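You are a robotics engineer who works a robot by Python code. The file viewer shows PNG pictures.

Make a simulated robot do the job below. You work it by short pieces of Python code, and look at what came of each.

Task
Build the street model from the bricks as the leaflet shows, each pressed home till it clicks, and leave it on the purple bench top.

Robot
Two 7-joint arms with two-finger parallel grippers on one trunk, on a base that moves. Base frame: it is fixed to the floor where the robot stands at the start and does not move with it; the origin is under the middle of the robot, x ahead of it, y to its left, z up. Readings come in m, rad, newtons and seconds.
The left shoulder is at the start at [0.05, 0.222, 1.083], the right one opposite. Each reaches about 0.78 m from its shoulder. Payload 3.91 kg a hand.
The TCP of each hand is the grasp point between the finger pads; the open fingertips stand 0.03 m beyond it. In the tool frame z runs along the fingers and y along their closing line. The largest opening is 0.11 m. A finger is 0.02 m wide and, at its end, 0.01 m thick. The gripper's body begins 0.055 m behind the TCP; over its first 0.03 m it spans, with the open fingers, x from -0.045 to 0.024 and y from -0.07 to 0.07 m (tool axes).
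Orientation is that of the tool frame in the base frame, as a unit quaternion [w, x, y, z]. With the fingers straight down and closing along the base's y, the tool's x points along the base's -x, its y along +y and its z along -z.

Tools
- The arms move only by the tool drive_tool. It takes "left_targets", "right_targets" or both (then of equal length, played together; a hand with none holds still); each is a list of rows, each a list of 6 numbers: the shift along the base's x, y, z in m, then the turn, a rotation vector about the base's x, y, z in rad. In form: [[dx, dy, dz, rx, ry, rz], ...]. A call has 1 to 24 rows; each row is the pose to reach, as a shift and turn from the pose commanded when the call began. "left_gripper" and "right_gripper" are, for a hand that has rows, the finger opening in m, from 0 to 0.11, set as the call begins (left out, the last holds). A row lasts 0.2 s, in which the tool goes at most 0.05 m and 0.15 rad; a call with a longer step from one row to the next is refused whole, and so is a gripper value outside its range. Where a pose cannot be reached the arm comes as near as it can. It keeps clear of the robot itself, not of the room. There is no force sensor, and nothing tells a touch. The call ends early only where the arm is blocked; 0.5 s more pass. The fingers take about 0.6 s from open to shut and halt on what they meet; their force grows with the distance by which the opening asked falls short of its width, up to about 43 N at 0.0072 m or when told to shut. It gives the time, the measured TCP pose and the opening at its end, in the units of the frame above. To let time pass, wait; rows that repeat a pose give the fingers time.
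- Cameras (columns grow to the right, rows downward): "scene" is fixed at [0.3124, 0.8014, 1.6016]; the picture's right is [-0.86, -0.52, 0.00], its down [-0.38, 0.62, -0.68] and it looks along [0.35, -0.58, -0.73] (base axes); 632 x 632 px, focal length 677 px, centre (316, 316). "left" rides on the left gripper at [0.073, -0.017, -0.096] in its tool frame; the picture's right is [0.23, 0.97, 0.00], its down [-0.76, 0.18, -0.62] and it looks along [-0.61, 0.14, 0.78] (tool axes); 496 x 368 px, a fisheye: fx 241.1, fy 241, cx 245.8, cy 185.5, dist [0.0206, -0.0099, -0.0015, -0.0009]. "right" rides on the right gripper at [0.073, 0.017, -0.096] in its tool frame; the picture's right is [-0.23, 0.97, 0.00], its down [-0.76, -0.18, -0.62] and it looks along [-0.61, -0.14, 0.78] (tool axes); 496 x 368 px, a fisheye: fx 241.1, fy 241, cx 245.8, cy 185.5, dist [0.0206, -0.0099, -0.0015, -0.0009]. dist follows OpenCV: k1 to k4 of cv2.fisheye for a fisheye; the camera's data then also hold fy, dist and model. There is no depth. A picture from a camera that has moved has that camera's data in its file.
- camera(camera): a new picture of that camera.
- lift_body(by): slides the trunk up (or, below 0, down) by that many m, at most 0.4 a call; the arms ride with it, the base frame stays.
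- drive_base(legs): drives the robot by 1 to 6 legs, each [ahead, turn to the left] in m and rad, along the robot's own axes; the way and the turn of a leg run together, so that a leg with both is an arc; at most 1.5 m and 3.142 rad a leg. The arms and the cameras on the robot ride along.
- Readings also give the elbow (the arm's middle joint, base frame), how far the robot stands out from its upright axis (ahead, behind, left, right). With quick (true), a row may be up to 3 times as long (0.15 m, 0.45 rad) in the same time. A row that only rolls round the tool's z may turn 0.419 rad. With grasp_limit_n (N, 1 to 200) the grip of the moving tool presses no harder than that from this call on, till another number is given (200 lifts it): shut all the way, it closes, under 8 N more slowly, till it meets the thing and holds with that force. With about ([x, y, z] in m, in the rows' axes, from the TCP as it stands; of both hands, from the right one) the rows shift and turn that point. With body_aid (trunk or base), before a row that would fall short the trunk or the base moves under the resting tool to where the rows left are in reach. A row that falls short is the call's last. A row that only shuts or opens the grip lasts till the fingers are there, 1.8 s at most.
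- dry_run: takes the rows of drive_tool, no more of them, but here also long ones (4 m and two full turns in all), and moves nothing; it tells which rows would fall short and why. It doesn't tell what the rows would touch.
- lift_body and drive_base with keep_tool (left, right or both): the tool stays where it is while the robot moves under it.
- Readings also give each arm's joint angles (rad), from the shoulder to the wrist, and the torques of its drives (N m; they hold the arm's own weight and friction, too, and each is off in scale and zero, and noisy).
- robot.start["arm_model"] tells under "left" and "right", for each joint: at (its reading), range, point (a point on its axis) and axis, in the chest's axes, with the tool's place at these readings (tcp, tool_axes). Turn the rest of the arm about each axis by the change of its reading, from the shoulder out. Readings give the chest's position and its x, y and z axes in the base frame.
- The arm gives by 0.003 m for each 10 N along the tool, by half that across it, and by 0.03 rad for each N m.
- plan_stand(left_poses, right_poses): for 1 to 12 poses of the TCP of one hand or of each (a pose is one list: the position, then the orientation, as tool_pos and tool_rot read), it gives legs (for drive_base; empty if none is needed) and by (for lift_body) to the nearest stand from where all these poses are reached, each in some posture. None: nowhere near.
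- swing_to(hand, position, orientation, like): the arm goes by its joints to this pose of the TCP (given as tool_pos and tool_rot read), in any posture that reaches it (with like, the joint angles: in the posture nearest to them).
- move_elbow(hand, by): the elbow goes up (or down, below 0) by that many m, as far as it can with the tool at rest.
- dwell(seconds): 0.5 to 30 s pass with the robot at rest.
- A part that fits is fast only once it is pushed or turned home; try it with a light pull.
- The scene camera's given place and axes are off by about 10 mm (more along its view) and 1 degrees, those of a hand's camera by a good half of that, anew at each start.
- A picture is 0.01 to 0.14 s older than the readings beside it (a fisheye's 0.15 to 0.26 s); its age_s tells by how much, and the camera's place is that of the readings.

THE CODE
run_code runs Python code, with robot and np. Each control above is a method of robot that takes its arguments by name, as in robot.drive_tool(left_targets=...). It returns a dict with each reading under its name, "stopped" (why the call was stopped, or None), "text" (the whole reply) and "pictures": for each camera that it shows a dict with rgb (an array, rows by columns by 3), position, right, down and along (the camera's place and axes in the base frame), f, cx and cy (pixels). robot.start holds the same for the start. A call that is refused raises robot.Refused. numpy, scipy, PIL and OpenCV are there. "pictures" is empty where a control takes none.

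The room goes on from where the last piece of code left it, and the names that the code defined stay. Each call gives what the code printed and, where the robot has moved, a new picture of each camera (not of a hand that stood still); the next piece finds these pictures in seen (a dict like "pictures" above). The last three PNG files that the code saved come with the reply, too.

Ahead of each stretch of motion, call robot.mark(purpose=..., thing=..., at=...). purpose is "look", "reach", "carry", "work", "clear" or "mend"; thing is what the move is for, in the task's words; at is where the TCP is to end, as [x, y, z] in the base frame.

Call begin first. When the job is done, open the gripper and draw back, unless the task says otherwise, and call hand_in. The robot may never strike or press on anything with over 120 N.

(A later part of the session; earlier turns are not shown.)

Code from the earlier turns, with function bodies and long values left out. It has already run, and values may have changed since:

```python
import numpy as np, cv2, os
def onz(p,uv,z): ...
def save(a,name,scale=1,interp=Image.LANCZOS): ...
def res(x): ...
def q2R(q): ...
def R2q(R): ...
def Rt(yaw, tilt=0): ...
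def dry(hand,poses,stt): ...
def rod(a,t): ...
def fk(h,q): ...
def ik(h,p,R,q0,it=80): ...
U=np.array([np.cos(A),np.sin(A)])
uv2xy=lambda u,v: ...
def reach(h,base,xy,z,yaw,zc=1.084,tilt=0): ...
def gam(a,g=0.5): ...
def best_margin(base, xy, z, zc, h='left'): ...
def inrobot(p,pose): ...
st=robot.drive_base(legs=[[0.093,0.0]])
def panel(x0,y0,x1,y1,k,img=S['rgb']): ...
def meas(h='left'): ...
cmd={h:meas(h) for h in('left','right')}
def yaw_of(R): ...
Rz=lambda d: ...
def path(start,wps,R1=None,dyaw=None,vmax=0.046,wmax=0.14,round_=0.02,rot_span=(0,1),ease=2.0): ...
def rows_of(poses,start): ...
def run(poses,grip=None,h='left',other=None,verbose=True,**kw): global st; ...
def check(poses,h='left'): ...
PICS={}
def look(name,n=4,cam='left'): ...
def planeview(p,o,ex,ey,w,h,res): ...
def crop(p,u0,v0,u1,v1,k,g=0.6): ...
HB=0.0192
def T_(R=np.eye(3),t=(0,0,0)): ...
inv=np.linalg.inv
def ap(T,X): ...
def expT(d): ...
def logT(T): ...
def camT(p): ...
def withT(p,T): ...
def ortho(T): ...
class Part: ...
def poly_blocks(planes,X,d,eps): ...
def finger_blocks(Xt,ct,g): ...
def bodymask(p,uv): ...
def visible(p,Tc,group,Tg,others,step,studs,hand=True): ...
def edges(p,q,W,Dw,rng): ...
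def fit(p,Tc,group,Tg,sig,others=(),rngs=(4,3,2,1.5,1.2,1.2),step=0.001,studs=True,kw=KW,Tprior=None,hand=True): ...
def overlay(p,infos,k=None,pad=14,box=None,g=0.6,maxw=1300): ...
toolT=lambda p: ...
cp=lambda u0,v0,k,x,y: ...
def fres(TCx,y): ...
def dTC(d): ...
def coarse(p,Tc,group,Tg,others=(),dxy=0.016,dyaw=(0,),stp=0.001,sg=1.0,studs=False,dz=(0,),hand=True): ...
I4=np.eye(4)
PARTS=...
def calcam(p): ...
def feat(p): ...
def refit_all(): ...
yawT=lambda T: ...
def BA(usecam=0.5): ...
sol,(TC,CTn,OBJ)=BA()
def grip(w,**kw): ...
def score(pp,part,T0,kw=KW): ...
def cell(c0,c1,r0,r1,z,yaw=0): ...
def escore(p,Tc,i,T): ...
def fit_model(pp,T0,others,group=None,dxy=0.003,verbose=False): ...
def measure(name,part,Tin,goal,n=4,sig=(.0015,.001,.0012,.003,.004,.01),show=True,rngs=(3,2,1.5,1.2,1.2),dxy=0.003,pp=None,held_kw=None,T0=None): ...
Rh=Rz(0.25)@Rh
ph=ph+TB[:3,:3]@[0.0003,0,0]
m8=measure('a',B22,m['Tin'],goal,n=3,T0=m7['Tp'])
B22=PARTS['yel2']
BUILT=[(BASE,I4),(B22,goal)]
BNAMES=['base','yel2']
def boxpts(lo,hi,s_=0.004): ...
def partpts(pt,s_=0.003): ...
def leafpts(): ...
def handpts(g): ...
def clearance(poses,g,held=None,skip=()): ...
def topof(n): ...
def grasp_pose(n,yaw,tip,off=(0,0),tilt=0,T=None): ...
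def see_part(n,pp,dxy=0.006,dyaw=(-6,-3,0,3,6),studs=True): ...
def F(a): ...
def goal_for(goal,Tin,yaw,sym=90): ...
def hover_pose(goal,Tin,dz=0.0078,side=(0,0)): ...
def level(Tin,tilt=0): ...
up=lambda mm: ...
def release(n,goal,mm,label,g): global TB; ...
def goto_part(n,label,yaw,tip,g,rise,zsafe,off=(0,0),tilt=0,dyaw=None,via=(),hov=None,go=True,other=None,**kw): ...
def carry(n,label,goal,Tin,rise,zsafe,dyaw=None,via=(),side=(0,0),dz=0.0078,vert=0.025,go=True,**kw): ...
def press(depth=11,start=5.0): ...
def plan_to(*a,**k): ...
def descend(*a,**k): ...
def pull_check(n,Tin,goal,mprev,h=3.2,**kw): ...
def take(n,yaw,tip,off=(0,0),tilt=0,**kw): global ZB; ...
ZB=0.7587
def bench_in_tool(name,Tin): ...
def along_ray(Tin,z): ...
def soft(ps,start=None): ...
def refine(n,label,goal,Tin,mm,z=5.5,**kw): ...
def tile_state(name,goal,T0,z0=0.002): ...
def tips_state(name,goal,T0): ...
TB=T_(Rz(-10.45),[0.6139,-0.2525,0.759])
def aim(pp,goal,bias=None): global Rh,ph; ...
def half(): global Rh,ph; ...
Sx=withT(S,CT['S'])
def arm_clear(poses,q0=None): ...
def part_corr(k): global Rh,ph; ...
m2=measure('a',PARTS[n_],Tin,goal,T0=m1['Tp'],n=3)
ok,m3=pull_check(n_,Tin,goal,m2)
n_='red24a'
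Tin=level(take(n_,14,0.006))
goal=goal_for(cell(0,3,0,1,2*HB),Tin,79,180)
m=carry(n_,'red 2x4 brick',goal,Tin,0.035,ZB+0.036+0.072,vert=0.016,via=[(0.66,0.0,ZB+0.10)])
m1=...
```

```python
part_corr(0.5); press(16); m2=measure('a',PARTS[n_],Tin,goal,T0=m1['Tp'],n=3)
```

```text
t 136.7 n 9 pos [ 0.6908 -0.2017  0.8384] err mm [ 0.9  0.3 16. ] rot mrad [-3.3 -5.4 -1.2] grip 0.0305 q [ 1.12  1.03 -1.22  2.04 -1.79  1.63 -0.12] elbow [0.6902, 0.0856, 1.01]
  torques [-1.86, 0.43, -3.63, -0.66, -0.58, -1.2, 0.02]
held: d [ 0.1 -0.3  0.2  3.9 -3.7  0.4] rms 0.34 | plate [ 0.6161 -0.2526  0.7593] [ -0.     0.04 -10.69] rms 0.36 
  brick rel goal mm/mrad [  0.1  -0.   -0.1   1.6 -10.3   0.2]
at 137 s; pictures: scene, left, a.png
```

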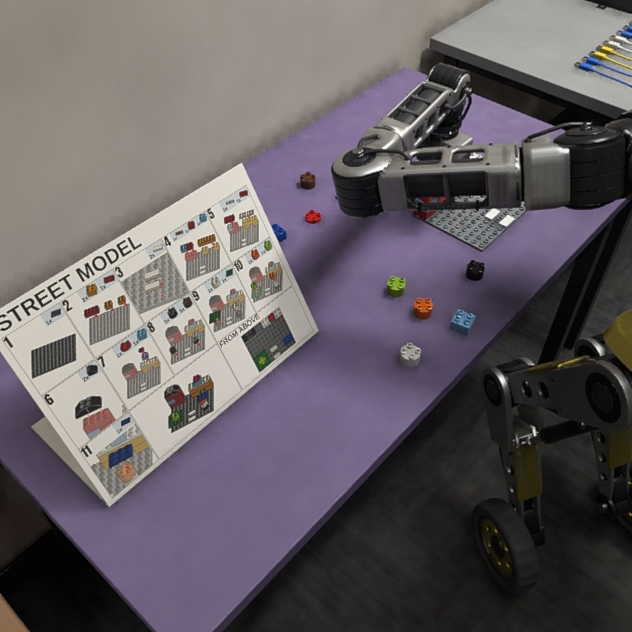

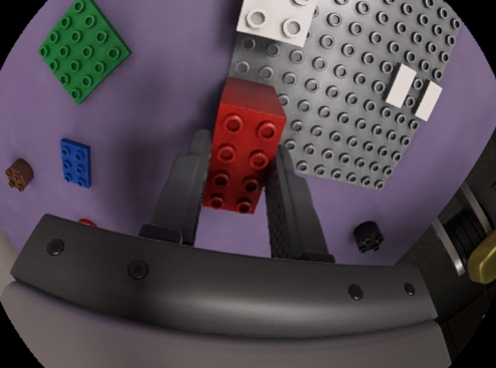

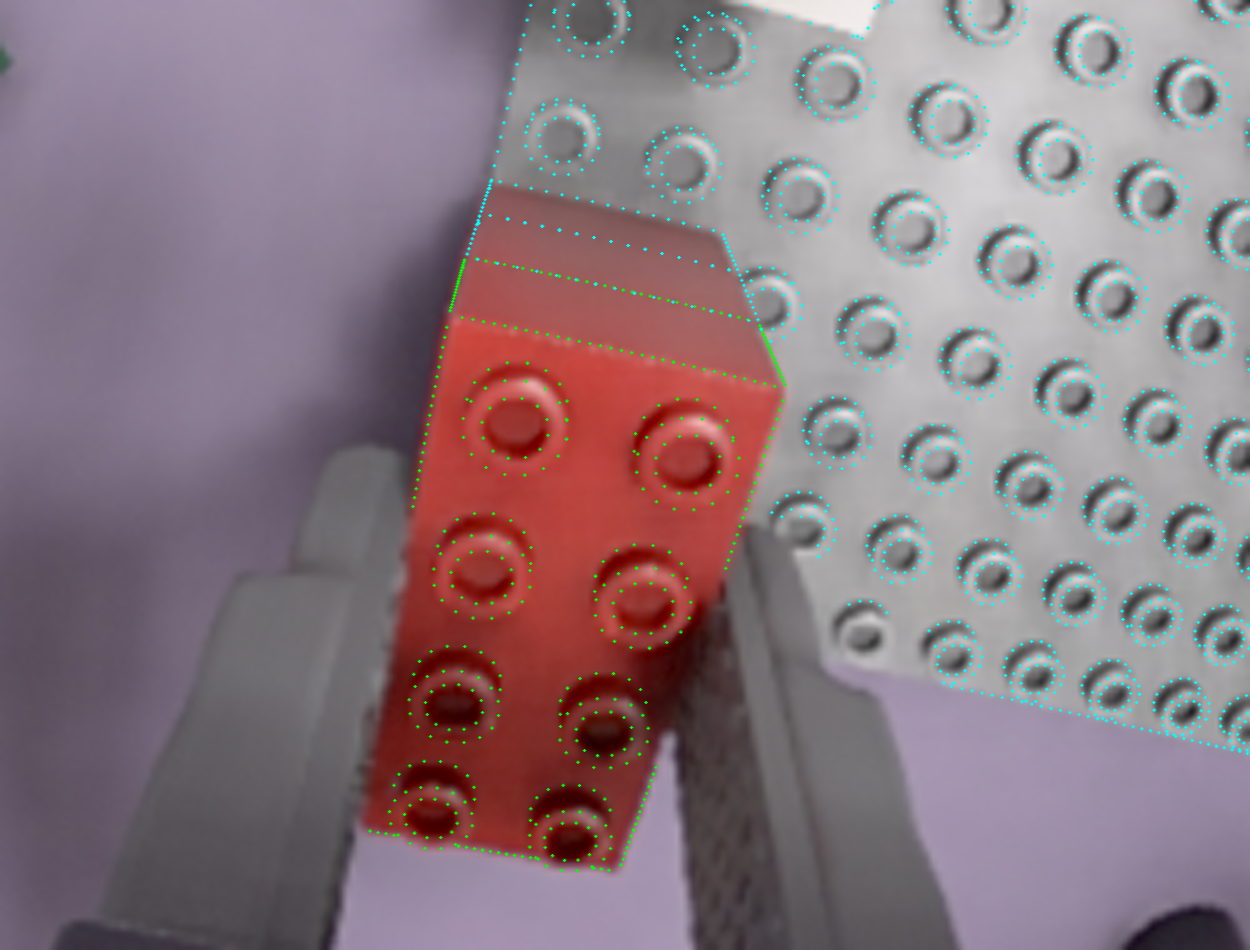

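```python
print('far edge u',[ (onz(Sx,uv,ZB)[0][:2]@U).round(3) for uv in [(405,68),(300,134),(255,160)]])
ok,m3=pull_check(n_,Tin,goal,m2)
if ok:
    release(n_,goal,m3,'red 2x4 brick',0.052)
    rp=path(cmd['right'],[cmd['right'][0]+[-0.11,-0.02,0.0]],dyaw=0,vmax=0.025)
    print(check(rp,'right'),len(rp))
    pp=goto_part('slope1','black slope',11,0.003,0.052,0.028,ZB+0.03+0.075,other=rp,dyaw=None)
```

```text
far edge u [np.float64(1.099), np.float64(1.093), np.float64(1.097)]
t 137.6 n 4 pos [ 0.6894 -0.2007  0.8397] err mm [-0.5  1.3 -1.9] rot mrad [ 5.4 -3.3 -1.2] grip 0.0305 q [ 1.13  1.03 -1.22  2.05 -1.78  1.65 -0.11] elbow [0.691, 0.0862, 1.0134]
held: d [ 0.1 -0.3  0.2  4.1 -3.6  0.6] rms 0.33 | plate [ 0.6148 -0.2509  0.7601] [  0.47   0.02 -10.69] rms 0.37 
  brick rel goal mm/mrad [ 0.1  0.  -0.1  1.7 -6.2  0.5]
  gap change in the pull -0.05 mm, hand rose 1.3
t 138.2 n 1 pos [ 0.69   -0.2015  0.8383] err mm [ 0.1  0.5 -0.3] rot mrad [-4.4 -1.   0.3] grip 0.0305 q [ 1.12  1.04 -1.22  2.05 -1.79  1.64 -0.12] elbow [0.6883, 0.0885, 1.0135]
t 138.7 n 1 pos [ 0.69   -0.2015  0.8384] err mm [ 0.1  0.5 -0.2] rot mrad [-4.4 -1.   0.3] grip 0.0515 q [ 1.12  1.04 -1.22  2.05 -1.79  1.64 -0.12] elbow [0.6883, 0.0885, 1.0135]
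every row is in reach 6
14 every row is in reach | 0:on:red24a 10, 1:on:red24a 7, 2:on:red24a 14, 8:right hand 11, 9:right hand 2, 10:right hand 1, 11:right hand 1, 12:right hand 1, 13:right hand 1, 14:right hand 1
t 141.6 n 14 pos [ 0.4682 -0.4262  0.8228] err mm [ 1.  -0.6 -0.6] rot mrad [ 0.2 -2.   0.9] grip 0.0515 q [ 1.3   0.05 -1.52  1.65 -1.84  1.63 -0.68] elbow [0.6389, -0.1944, 1.0033]
slope1 [ 0.4674 -0.4251  0.7595] yaw -169.2 rms 0.44 moved mm [0.2 0.4 2.1]
at 142 s; pictures: scene, right, left, a.png
```

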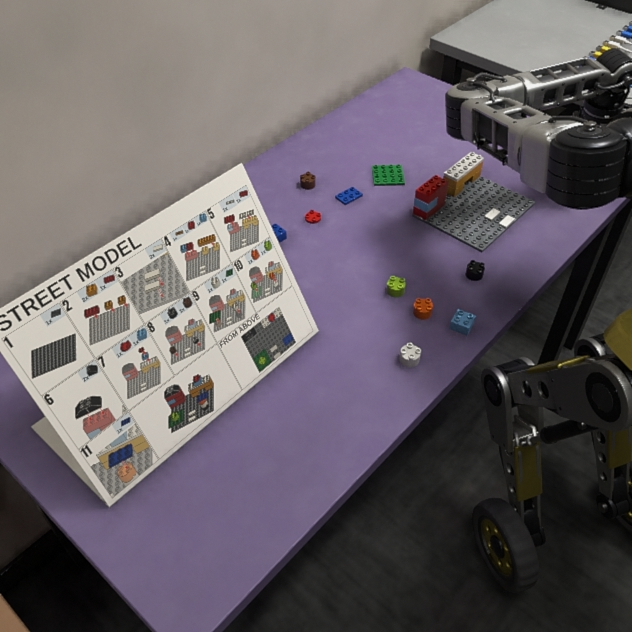

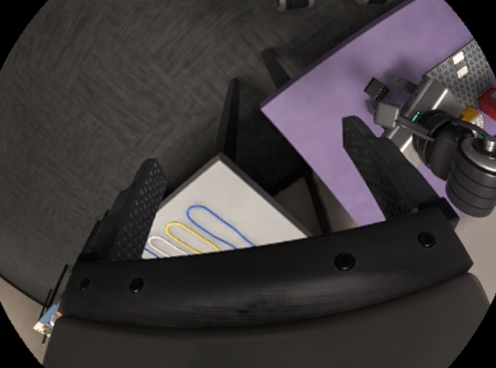

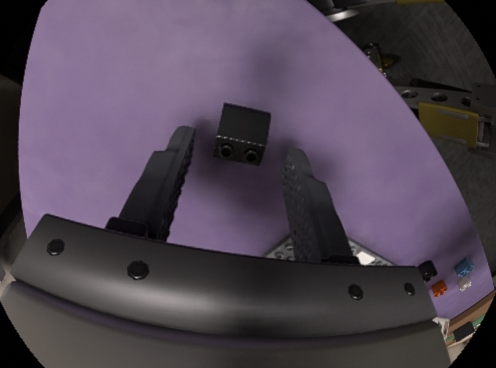

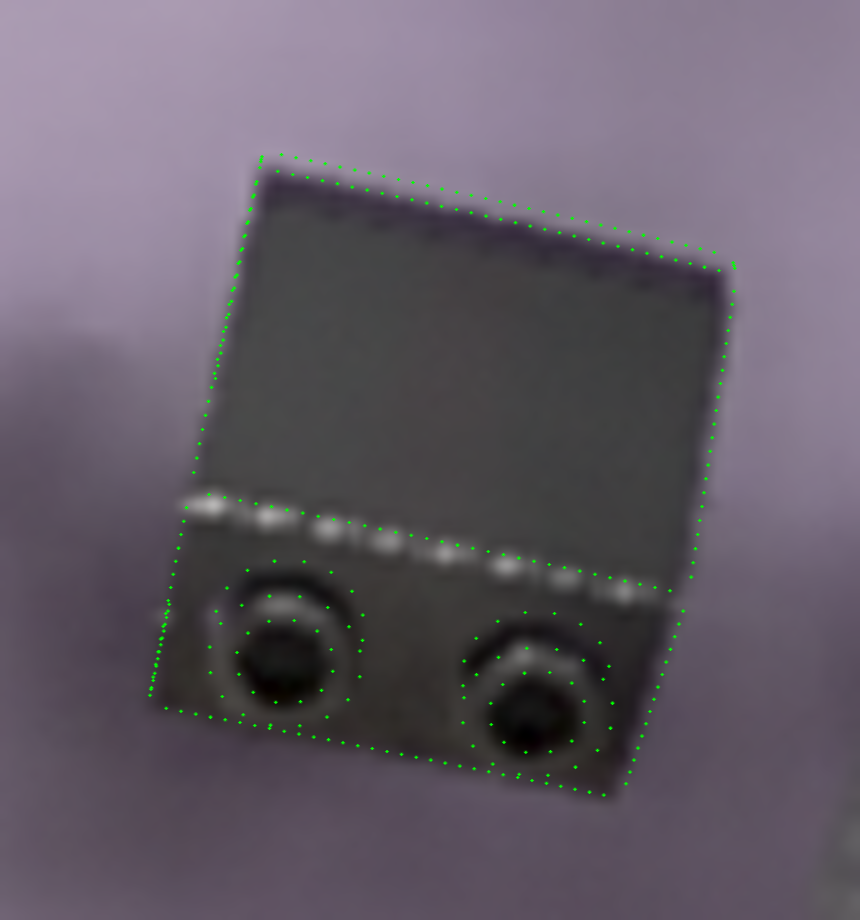

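```python
def slope_part():
    s_=Part('slope',2,2,HB); keep=[]
    for A_,B_ in s_.lines:
        cross=A_[0]==B_[0] and A_[2]==B_[2]
        if cross and ((A_[0]>0 and A_[2]>0) or A_[0]==0): continue
        if max(A_[2],B_[2])==0: A_=(A_[0],A_[1],1e-7); B_=(B_[0],B_[1],1e-7)
        keep.append((A_,B_))
    s_.lines=keep; return s_
PARTS['slope1']=slope_part(); PARTS['slope2']=slope_part()
T,i=see_part('slope1',pp); save(overlay(pp,[i]),'a.png')
Tp,ip=fit_model(PICS['pull'],m3['Tp'],[]) if False else (None,None)
```

```text
slope1 [ 0.4688 -0.4248  0.7581] yaw -169.2 rms 0.32 moved mm [ 1.4  0.3 -1.4]
at 142 s; pictures: a.png
```

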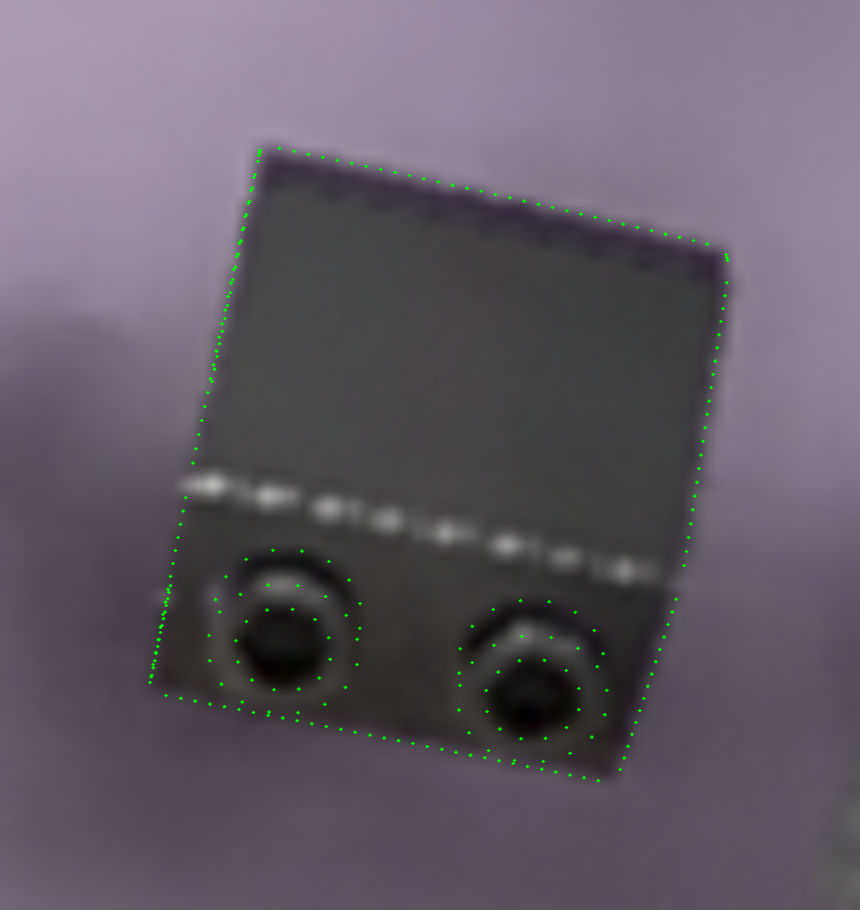

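```python
def slope_part(lip=0.0062):
    s_=Part('slope',2,2,HB); a,b,h=s_.a,s_.b,HB; e_=1e-7
    n=np.array([h-lip,0,a]); n/=np.linalg.norm(n); s_.planes[-1]=(n,n[2]*h)
    prof=[(-a,e_),(a,e_),(a,lip),(0,h),(-a,h)]; s_.lines=[]
    for i,(x,z) in enumerate(prof):
        x2,z2=prof[(i+1)%5]; s_.lines+=[((x,b,z),(x2,b,z2)),((x,-b,z),(x2,-b,z2))]
        if i not in(2,3): s_.lines.append(((x,-b,z),(x,b,z)))
    return s_
PARTS['slope1']=slope_part(); PARTS['slope2']=slope_part(); see_part('slope1',pp)
n_='slope1'; Tin=level(take(n_,11,0.003))
goal=cell(2,3,0,1,3*HB,-90); print(yaw_of((TB@goal@inv(Tin))[:3,:3]))
```

```text
slope1 [ 0.4688 -0.4248  0.758 ] yaw -169.1 rms 0.27 moved mm [ 0.   0.  -0.1]
t 142.7 n 5 pos [ 0.4679 -0.4242  0.7913] err mm [ 0.1 -0.  -0.3] rot mrad [-1.6 -4.2 -0.7] grip 0.0515 q [ 1.25  0.06 -1.57  1.63 -1.89  1.57 -0.7 ] elbow [0.6352, -0.1881, 0.9885]
t 143.3 n 1 pos [ 0.468  -0.4241  0.7914] err mm [ 0.2  0.1 -0.2] rot mrad [-1.6 -4.2 -0.7] grip 0.0305 q [ 1.25  0.06 -1.57  1.63 -1.89  1.57 -0.7 ] elbow [0.6352, -0.1881, 0.9885]
open: in tool [-0.7  0.1 33.4] ideal [ 0.  0. 33.] z 0.7579 rms 0.31
shut: in tool [-0.4  0.3 32.8] d [ 0.3 -0.3  0.6 -0.3 -0.2 -1.4] rms 0.30
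79.38889568897568
at 143 s; pictures: scene, left, grasp.png
```

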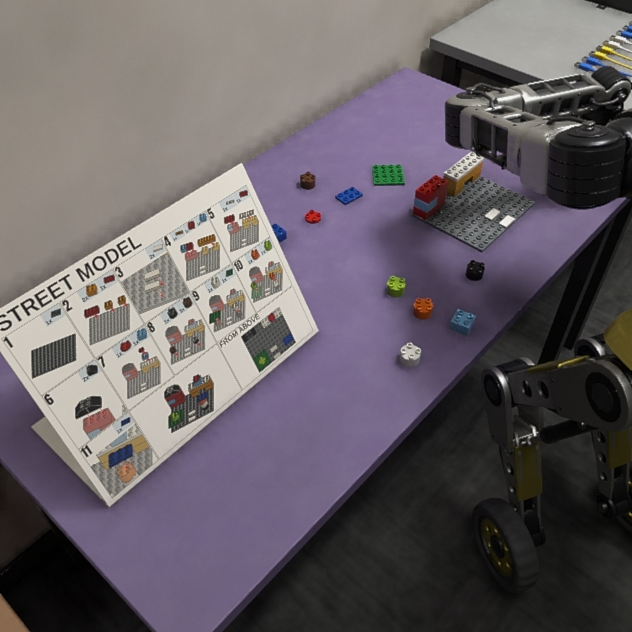

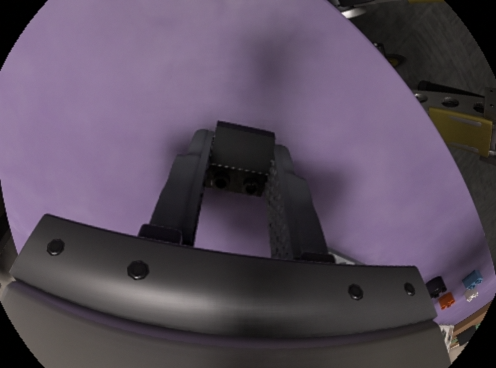

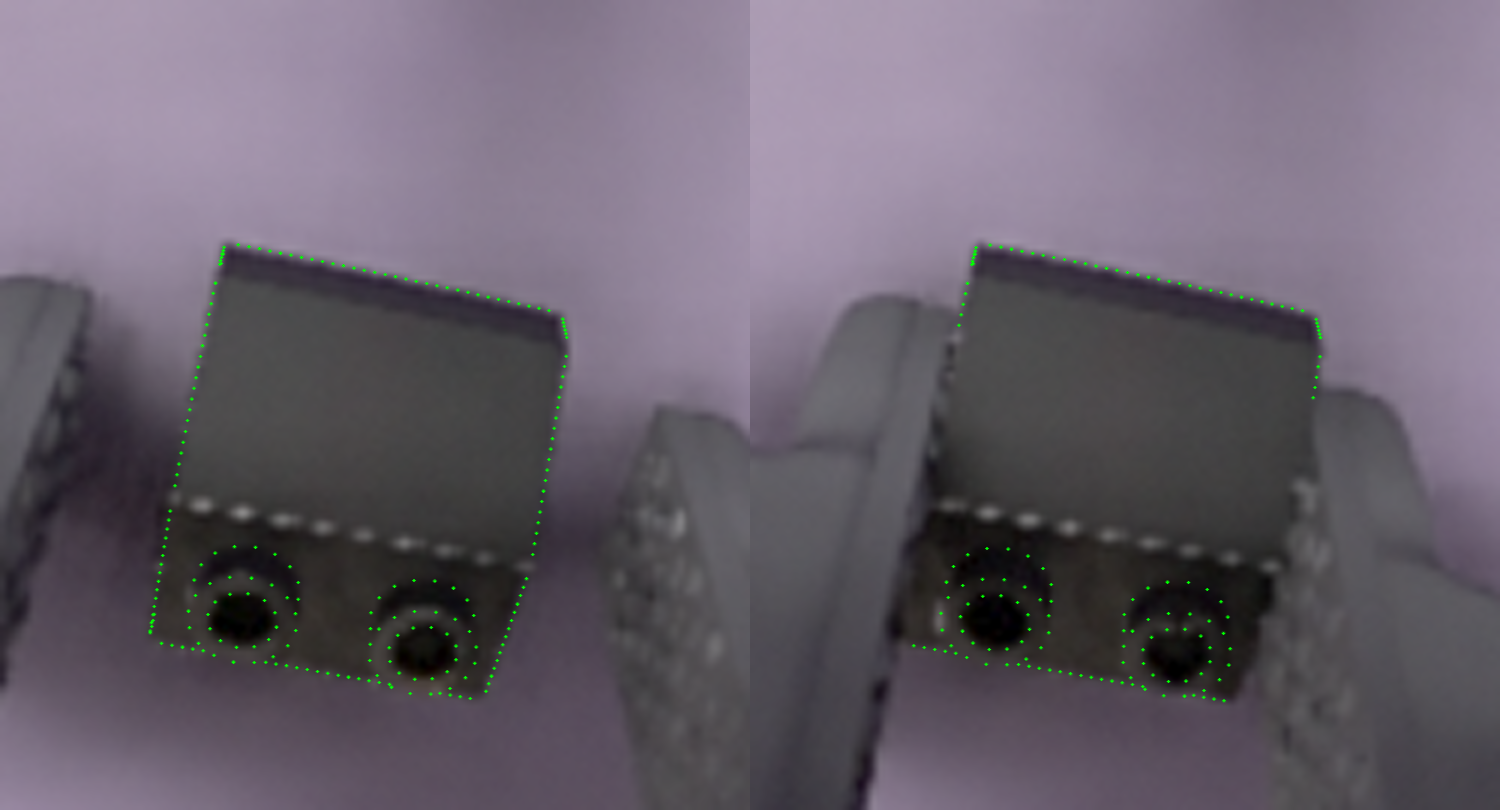

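```python
SIGK=(.0003,.0003,.0003,.002,.002,.003)
m=carry(n_,'black slope',goal,Tin,0.035,ZB+0.033+0.088,vert=0.015,sig=SIGK)
if m is not None and np.abs(m['rel'][:2,3]).max()<0.004:
    m1,e,dy=refine(n_,'black slope',goal,Tin,m,sig=SIGK)
```

```text
14 every row is in reach yaw 79 | 8:on:red24a 19, 9:on:red24a 16, 10:on:red24a 6, 11:on:red24a 4, 12:on:red24a 3, 13:on:red24a 3
t 146.2 n 14 pos [ 0.6882 -0.2159  0.8626] err mm [ 1.4  0.2 -1. ] rot mrad [ 1.  -4.4 -4.6] grip 0.0305 q [ 1.31  1.   -1.35  2.04 -1.7   1.64 -0.07] elbow [0.7039, 0.0723, 1.0388]
held: d [ 0.1 -0.1  0.   0.1  0.1 -0.2] rms 0.33 | plate [ 0.6169 -0.2524  0.7586] [-1.300e-01 -1.000e-02 -1.087e+01] rms 0.37 
  brick rel goal mm/mrad [-1.5 -1.1  7.4  4.   4.2 -1.8]
  off (plate axes) mm [-1.21  1.34  7.39] yaw corr 0.10
t 146.9 n 3 pos [ 0.6882 -0.2179  0.8598] err mm [ 0.5 -0.3 -1.9] rot mrad [ 1.  -4.4 -6.3] grip 0.0305 q [ 1.3   1.   -1.35  2.03 -1.71  1.63 -0.07] elbow [0.6995, 0.072, 1.0363]
held: d [ 0.1 -0.   0.   0.1  0.1  0. ] rms 0.35 | plate [ 0.6157 -0.2526  0.7583] [ -0.16  -0.04 -10.81] rms 0.37 
  brick rel goal mm/mrad [ 0.1  0.6  4.9  3.5  4.7 -2.6]
  off (plate axes) mm [ 0.43 -0.29  4.88] yaw corr 0.15
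at 147 s; pictures: scene, left, a.png
```

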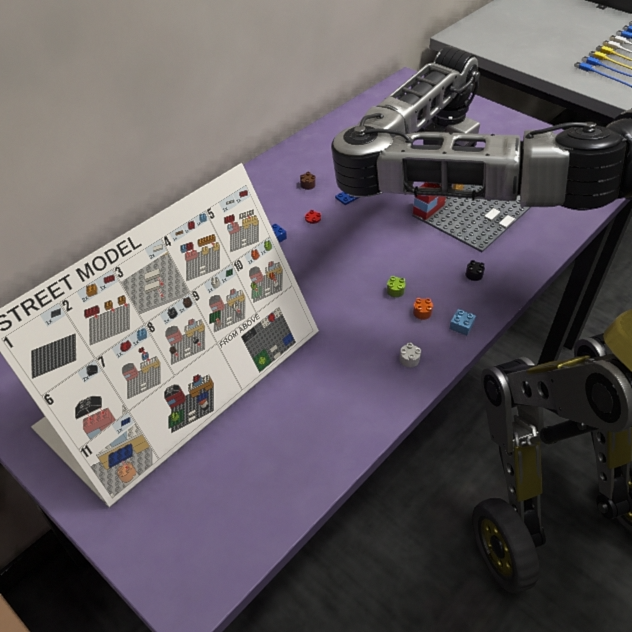

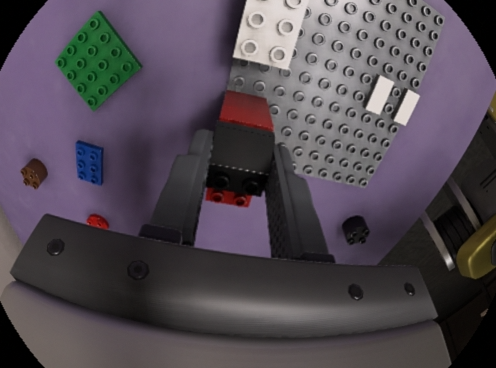

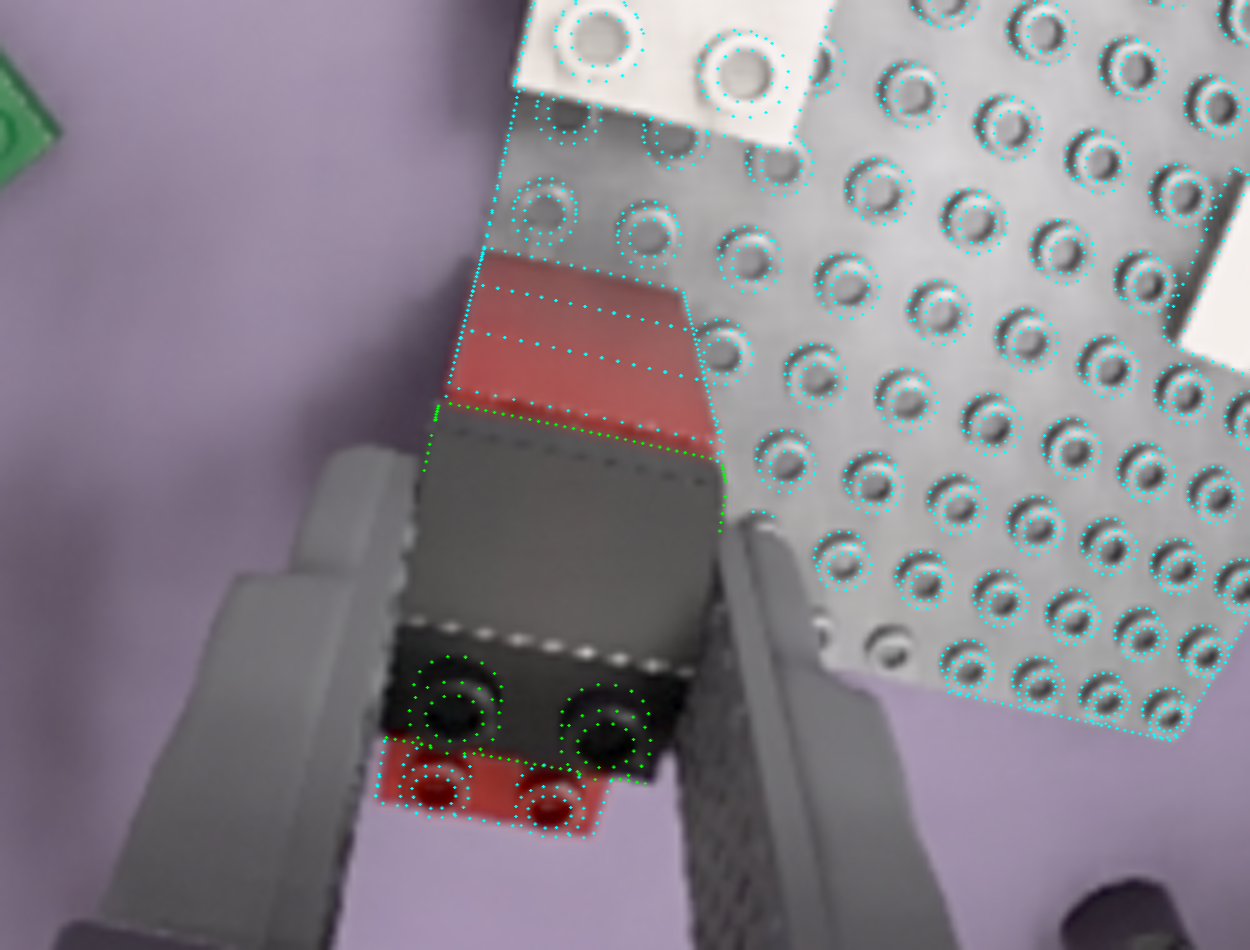

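```python
part_corr(0.6); press(11,start=4.6); m2=measure('a',PARTS[n_],Tin,goal,T0=m1['Tp'],n=3,sig=SIGK)
```

```text
t 148.6 n 8 pos [ 0.6877 -0.2178  0.8587] err mm [ 0.2 -0.4 12.9] rot mrad [ 2.6 -3.1  2.1] grip 0.0305 q [ 1.3   1.   -1.35  2.02 -1.71  1.63 -0.07] elbow [0.7032, 0.0683, 1.0365]
  torques [0.65, -0.12, -2.25, -0.14, -0.4, -0.87, 0.03]
held: d [0.2 0.1 0.  0.1 0.2 0.4] rms 0.50 | plate [ 0.6153 -0.2526  0.7589] [ -0.15  -0.03 -10.68] rms 0.36 
  brick rel goal mm/mrad [0.2 0.6 3.1 2.2 5.8 5.7]
at 149 s; pictures: scene, a.png
```

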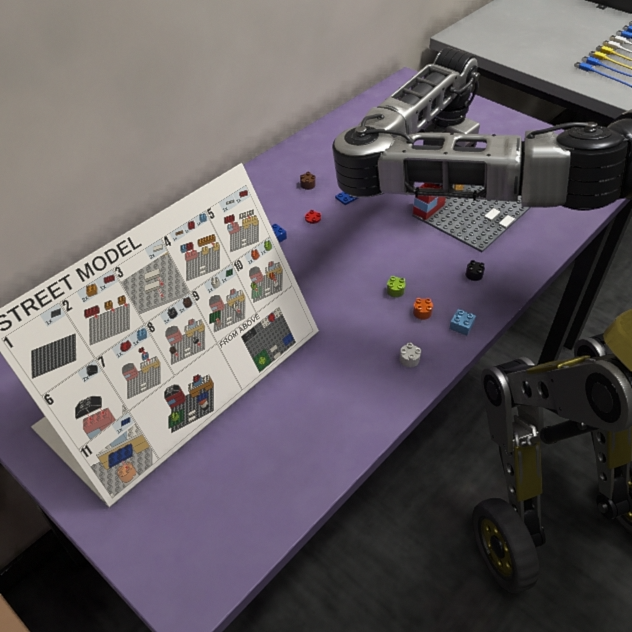

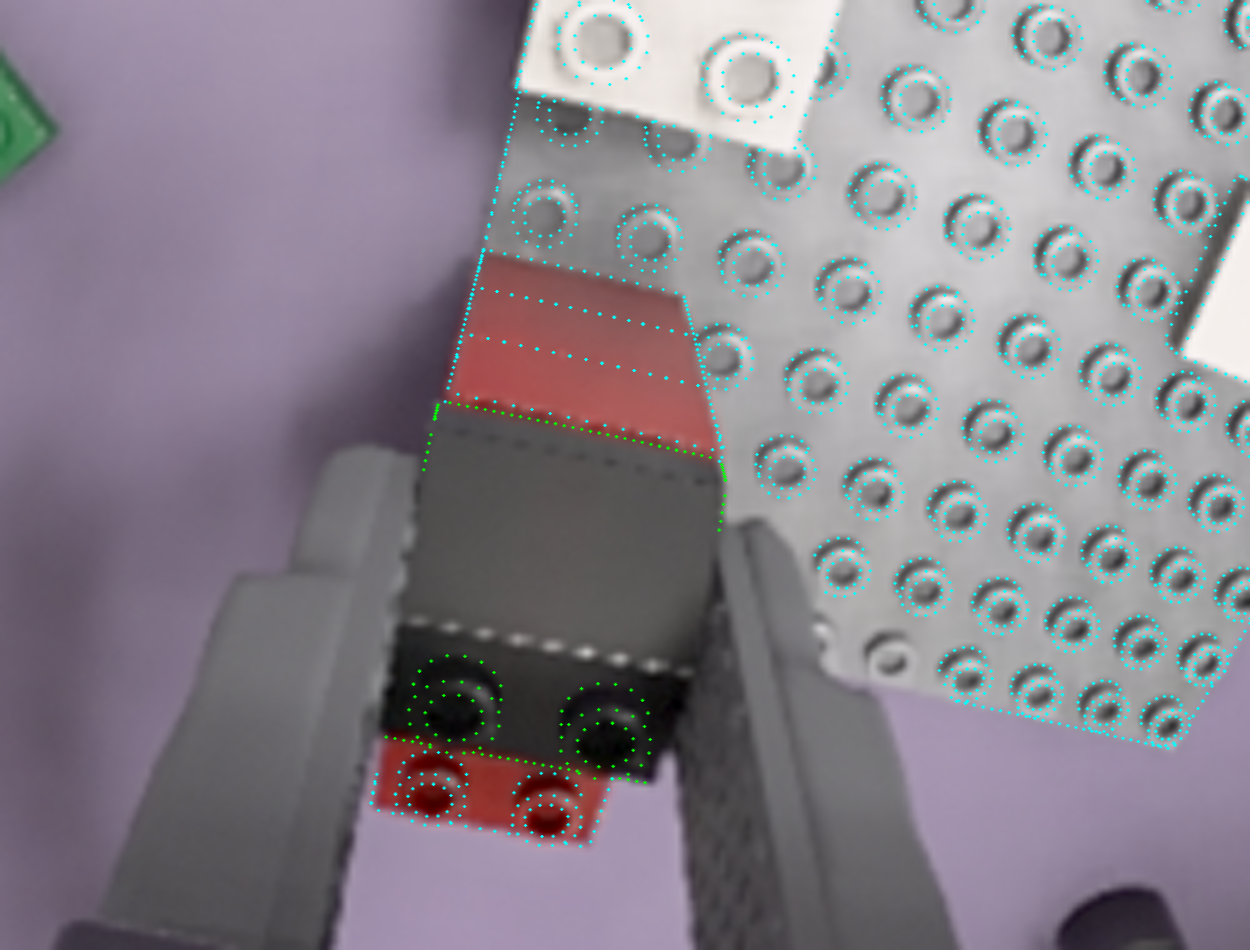

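```python
robot.mark(purpose='mend',thing='black slope',at=F(ph))
ph=ph+TB[:3,:3]@[-0.0003,0.0006,0]; Rh=Rz(-0.1)@Rh
run([up(-3),up(3),up(5.4),up(5.5),up(5.5)])
m1=measure('a',PARTS[n_],Tin,goal,T0=m2['Tp'],n=3,sig=SIGK); ph0=ph.copy(); Rh0=Rh.copy(); e,dy=aim(m1,goal)
```

```text
t 149.7 n 5 pos [ 0.687  -0.2161  0.8621] err mm [-0.3  0.7 -0.2] rot mrad [ 2.3 -5.9  3.9] grip 0.0305 q [ 1.3   1.   -1.34  2.03 -1.71  1.64 -0.06] elbow [0.7009, 0.0717, 1.0343]
held: d [ 0.  -0.   0.   0.1  0.1  0. ] rms 0.37 | plate [ 0.6155 -0.2521  0.7601] [ -0.05  -0.1  -10.73] rms 0.37 
  brick rel goal mm/mrad [-1.  -0.5  5.3  3.7  4.4  6. ]
  off (plate axes) mm [-0.63  0.84  5.25] yaw corr -0.35
at 150 s; pictures: scene, a.png
```

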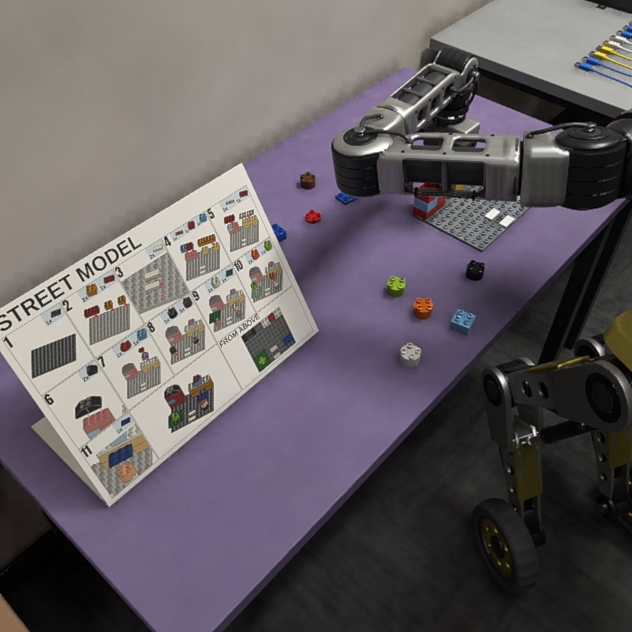

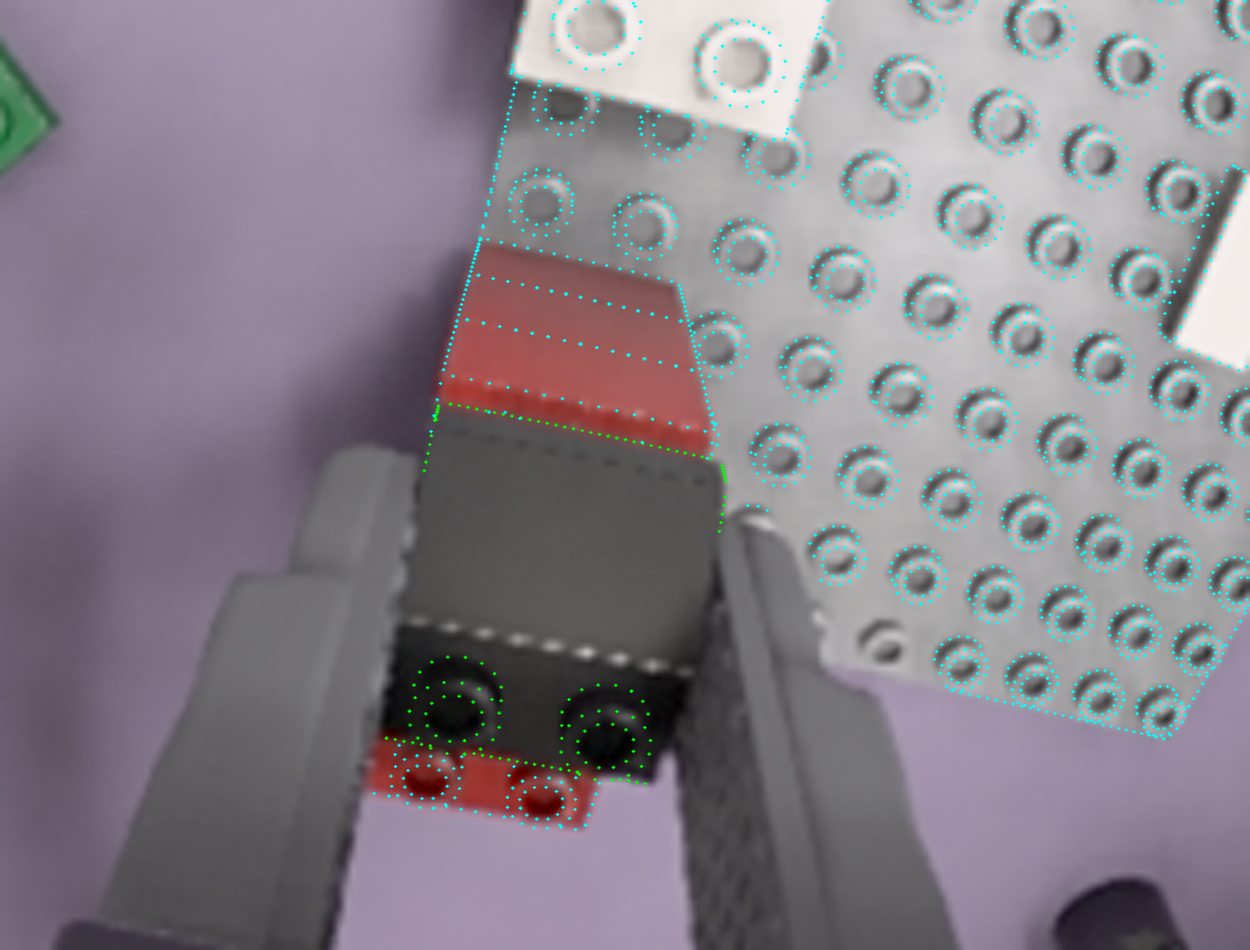

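```python
part_corr(0.2)
robot.mark(purpose='work',thing='black slope',at=F(ph))
run([up(a) for a in (4.5,3.6,2.6,1.2,-1,-5,-10,-12,-12)]); print(st['left_joint torques'])
m2=measure('a',PARTS[n_],Tin,goal,T0=m1['Tp'],n=3,sig=SIGK)
```

```text
t 151.6 n 9 pos [ 0.6877 -0.2179  0.8556] err mm [ 0.3 -0.9 10.6] rot mrad [ 2.3 -5.9  5.1] grip 0.0305 q [ 1.28  1.   -1.35  2.02 -1.72  1.62 -0.07] elbow [0.7001, 0.0694, 1.0349]
[3.68, 0.22, -0.56, -0.09, -0.43, -0.86, 0.1]
held: d [-0.1 -0.  -0.1  0.1  0.1  0.4] rms 0.35 | plate [ 0.6161 -0.2533  0.7598] [ -0.05  -0.04 -10.71] rms 0.37 
  brick rel goal mm/mrad [-0.7 -0.4 -1.1  4.7  4.2  6.1]
at 152 s; pictures: scene, left, a.png
```

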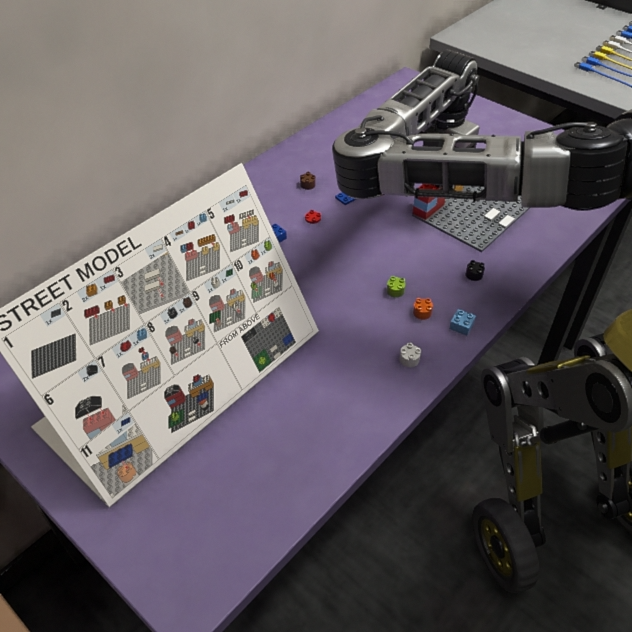

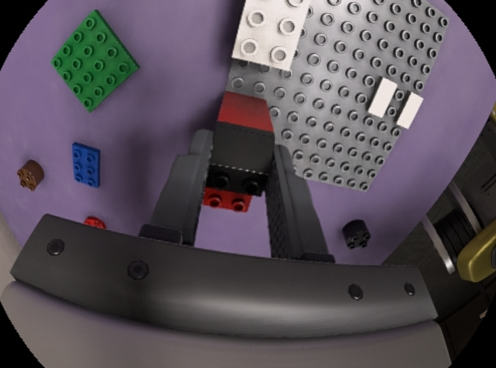

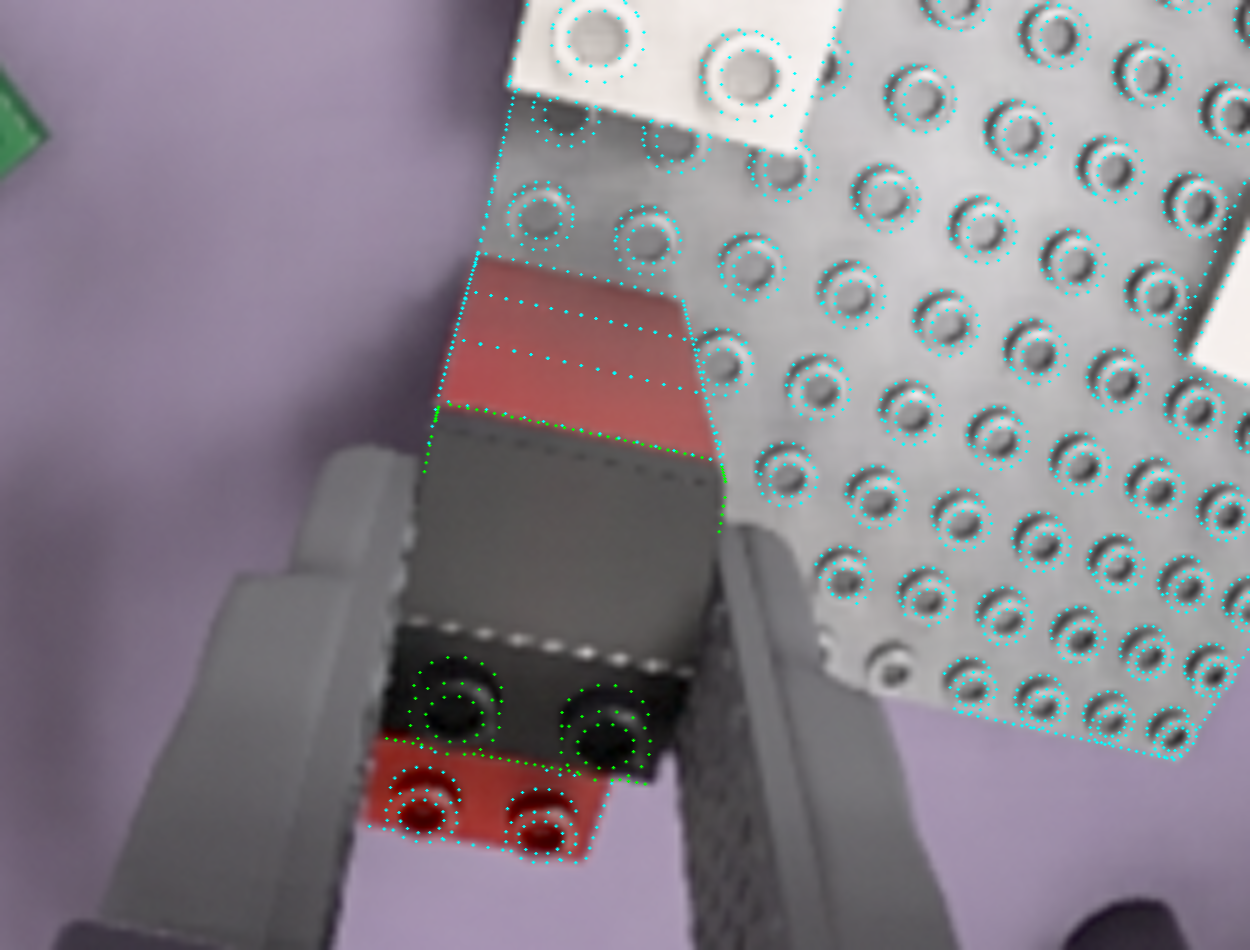

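```python
SEATED=[(m2,PARTS['slope1'],goal,list(BUILT)),(m8,B22,cell(6,7,0,1,0),BUILT[:1]),(m3,PARTS['red24a'],BUILT[BNAMES.index('red24a')][1],BUILT[:-1])]
for GAMMA in (1.1,1.5,1.9,2.3):
    o=[]
    for q_,pt,g_,grp in SEATED:
        Tc=toolT(q_)@TC
        Tb,ib=fit(q_,Tc,[(pt,I4)],q_['Tb'],(.002,.002,.002,.003,.003,.01),rngs=(1.5,1.2,1.2),others=[(a,q_['Tp']@b) for a,b in grp])
        Tp,ip=fit(q_,Tc,grp,q_['Tp'],[.005,.005,.005,.01,.01,.03],others=[(pt,Tb)],rngs=(1.2,1.2,1.0,1.0),step=0.002)
        o.append((ap(inv(Tp),Tb[:3,3])-g_[:3,3])*1000)
    zs=[]
    for nm in ('slope1_open','slope1_shut','white26_open','red24a_open','red22_open','yel26_open','lblue2_open','tile2_open'):
        q_=PICS[nm]; T,i=fit(q_,toolT(q_)@TC,[(PARTS[nm.split('_')[0]],I4)],q_['fit'][0],(.002,.002,.003,.003,.003,.01),rngs=(1.5,1.2,1.2)); zs.append((T[2,3]-q_['fit'][0][2,3])*1000)
    print(GAMMA,np.round(o,1).tolist(),np.round(zs,1))
GAMMA=1.1
```

```text
1.1 [[-0.2, 0.2, -0.5], [0.1, 0.2, -0.0], [0.1, 0.1, -0.2]] [ 0.   0.1 -0.   0.  -0.  -0.   0.  -0.1]
1.5 [[-0.2, 0.2, -0.5], [0.1, 0.3, -0.1], [0.0, 0.1, -0.1]] [ 0.4  0.4 -0.2  0.   0.2  0.  -0.3 -0.5]
1.9 [[-0.2, 0.2, -0.4], [0.1, 0.3, -0.1], [0.0, 0.2, -0.1]] [ 0.9  0.7 -0.3  0.1  0.4  0.  -0.5 -0.8]
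2.3 [[-0.1, 0.2, -0.2], [0.1, 0.3, -0.1], [-0.0, 0.2, -0.1]] [ 1.5  1.  -0.5  0.1  0.5 -0.  -0.6 -1.2]
at 152 s; pictures: none, as the robot has not moved
```

```python
GAMMA=1.5
m2=measure('a',PARTS[n_],Tin,goal,T0=m2['Tp'],pp=m2,show=False)
ok,m3=pull_check(n_,Tin,goal,m2)
if ok: release(n_,goal,m3,'black slope',0.05)
q_=PICS['lblue2_pick']
for n in('green22','blue24','slope2'):
    T,i=see_part(n,q_,dxy=0.01,dyaw=range(-45,45,4) if n=='green22' else (-6,-3,0,3,6)); save(overlay(q_,[i],k=8),n+'.png')
Tg=grasp_pose('slope2',169,0.003); ps=plan_to(T_(t=[0,0,0.031])@Tg,0.03,ZB+0.03+0.095,vert=0.01,via=[(0.80,-0.10,ZB+0.12),(0.93,0.0,ZB+0.095)])
ps=plan_to(T_(t=[0,0,0.031])@Tg,0.03,0,vert=0.01,via=[(0.73,-0.18,ZB+0.13),(0.86,-0.07,ZB+0.11),(0.96,0.03,ZB+0.085)])+[(Tg[:3,3],Tg[:3,:3])]
print(len(ps),check(ps),clearance(ps,0.05),arm_clear(ps))
```

```text
held: d [0.2 0.  0.3 0.2 0.3 1.1] rms 0.36 | plate [ 0.6161 -0.2533  0.7598] [ -0.03  -0.06 -10.71] rms 0.35 
  brick rel goal mm/mrad [-0.4 -0.3 -0.7  4.5  4.1  6.7]
t 152.8 n 4 pos [ 0.6871 -0.2182  0.8592] err mm [-0.3 -1.2 -1. ] rot mrad [1.5 1.3 2.3] grip 0.0305 q [ 1.31  1.   -1.37  2.02 -1.7   1.62 -0.06] elbow [0.6989, 0.0733, 1.0385]
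held: d [-0.  -0.1  0.1  0.2  0.3  1.3] rms 0.33 | plate [ 0.6149 -0.2536  0.7637] [ -0.14   0.14 -10.8 ] rms 0.35 
  brick rel goal mm/mrad [-0.6 -0.4 -0.9  1.2  3.9  5.8]
  gap change in the pull -0.23 mm, hand rose 3.6
t 153.5 n 1 pos [ 0.688  -0.2181  0.8561] err mm [ 0.6 -1.1 -1.1] rot mrad [1.5 1.3 2.3] grip 0.0305 q [ 1.31  1.   -1.37  2.02 -1.71  1.62 -0.07] elbow [0.7009, 0.0701, 1.0383]
t 154.0 n 1 pos [ 0.688  -0.2183  0.8561] err mm [ 0.6 -1.3 -1.1] rot mrad [1.5 1.3 2.3] grip 0.0495 q [ 1.31  1.   -1.37  2.02 -1.71  1.62 -0.07] elbow [0.7009, 0.0701, 1.0383]
green22 [0.9624 0.1158 0.7576] yaw 0.5 rms 0.28 moved mm [2.4 3.8 0.2]
blue24 [0.9095 0.0355 0.7582] yaw 163.1 rms 0.29 moved mm [-0.3  0.4  0.8]
slope2 [0.9801 0.0475 0.7581] yaw 165.9 rms 0.25 moved mm [-0.5  0.5  0.7]
17 every row is in reach 0:on:slope1 8, 1:on:slope1 8, 2:on:slope1 13, 12:slope2 16, 13:slope2 14, 14:slope2 14, 15:slope2 14, 16:green22 8 (array([0.079, 0.161]), array([ 1.24,  1.02, -1.31,  0.55, -1.64,  1.41, -0.06]), array([0.697, 0.081, 1.029]))
at 154 s; pictures: scene, left, green22.png, blue24.png, slope2.png
```

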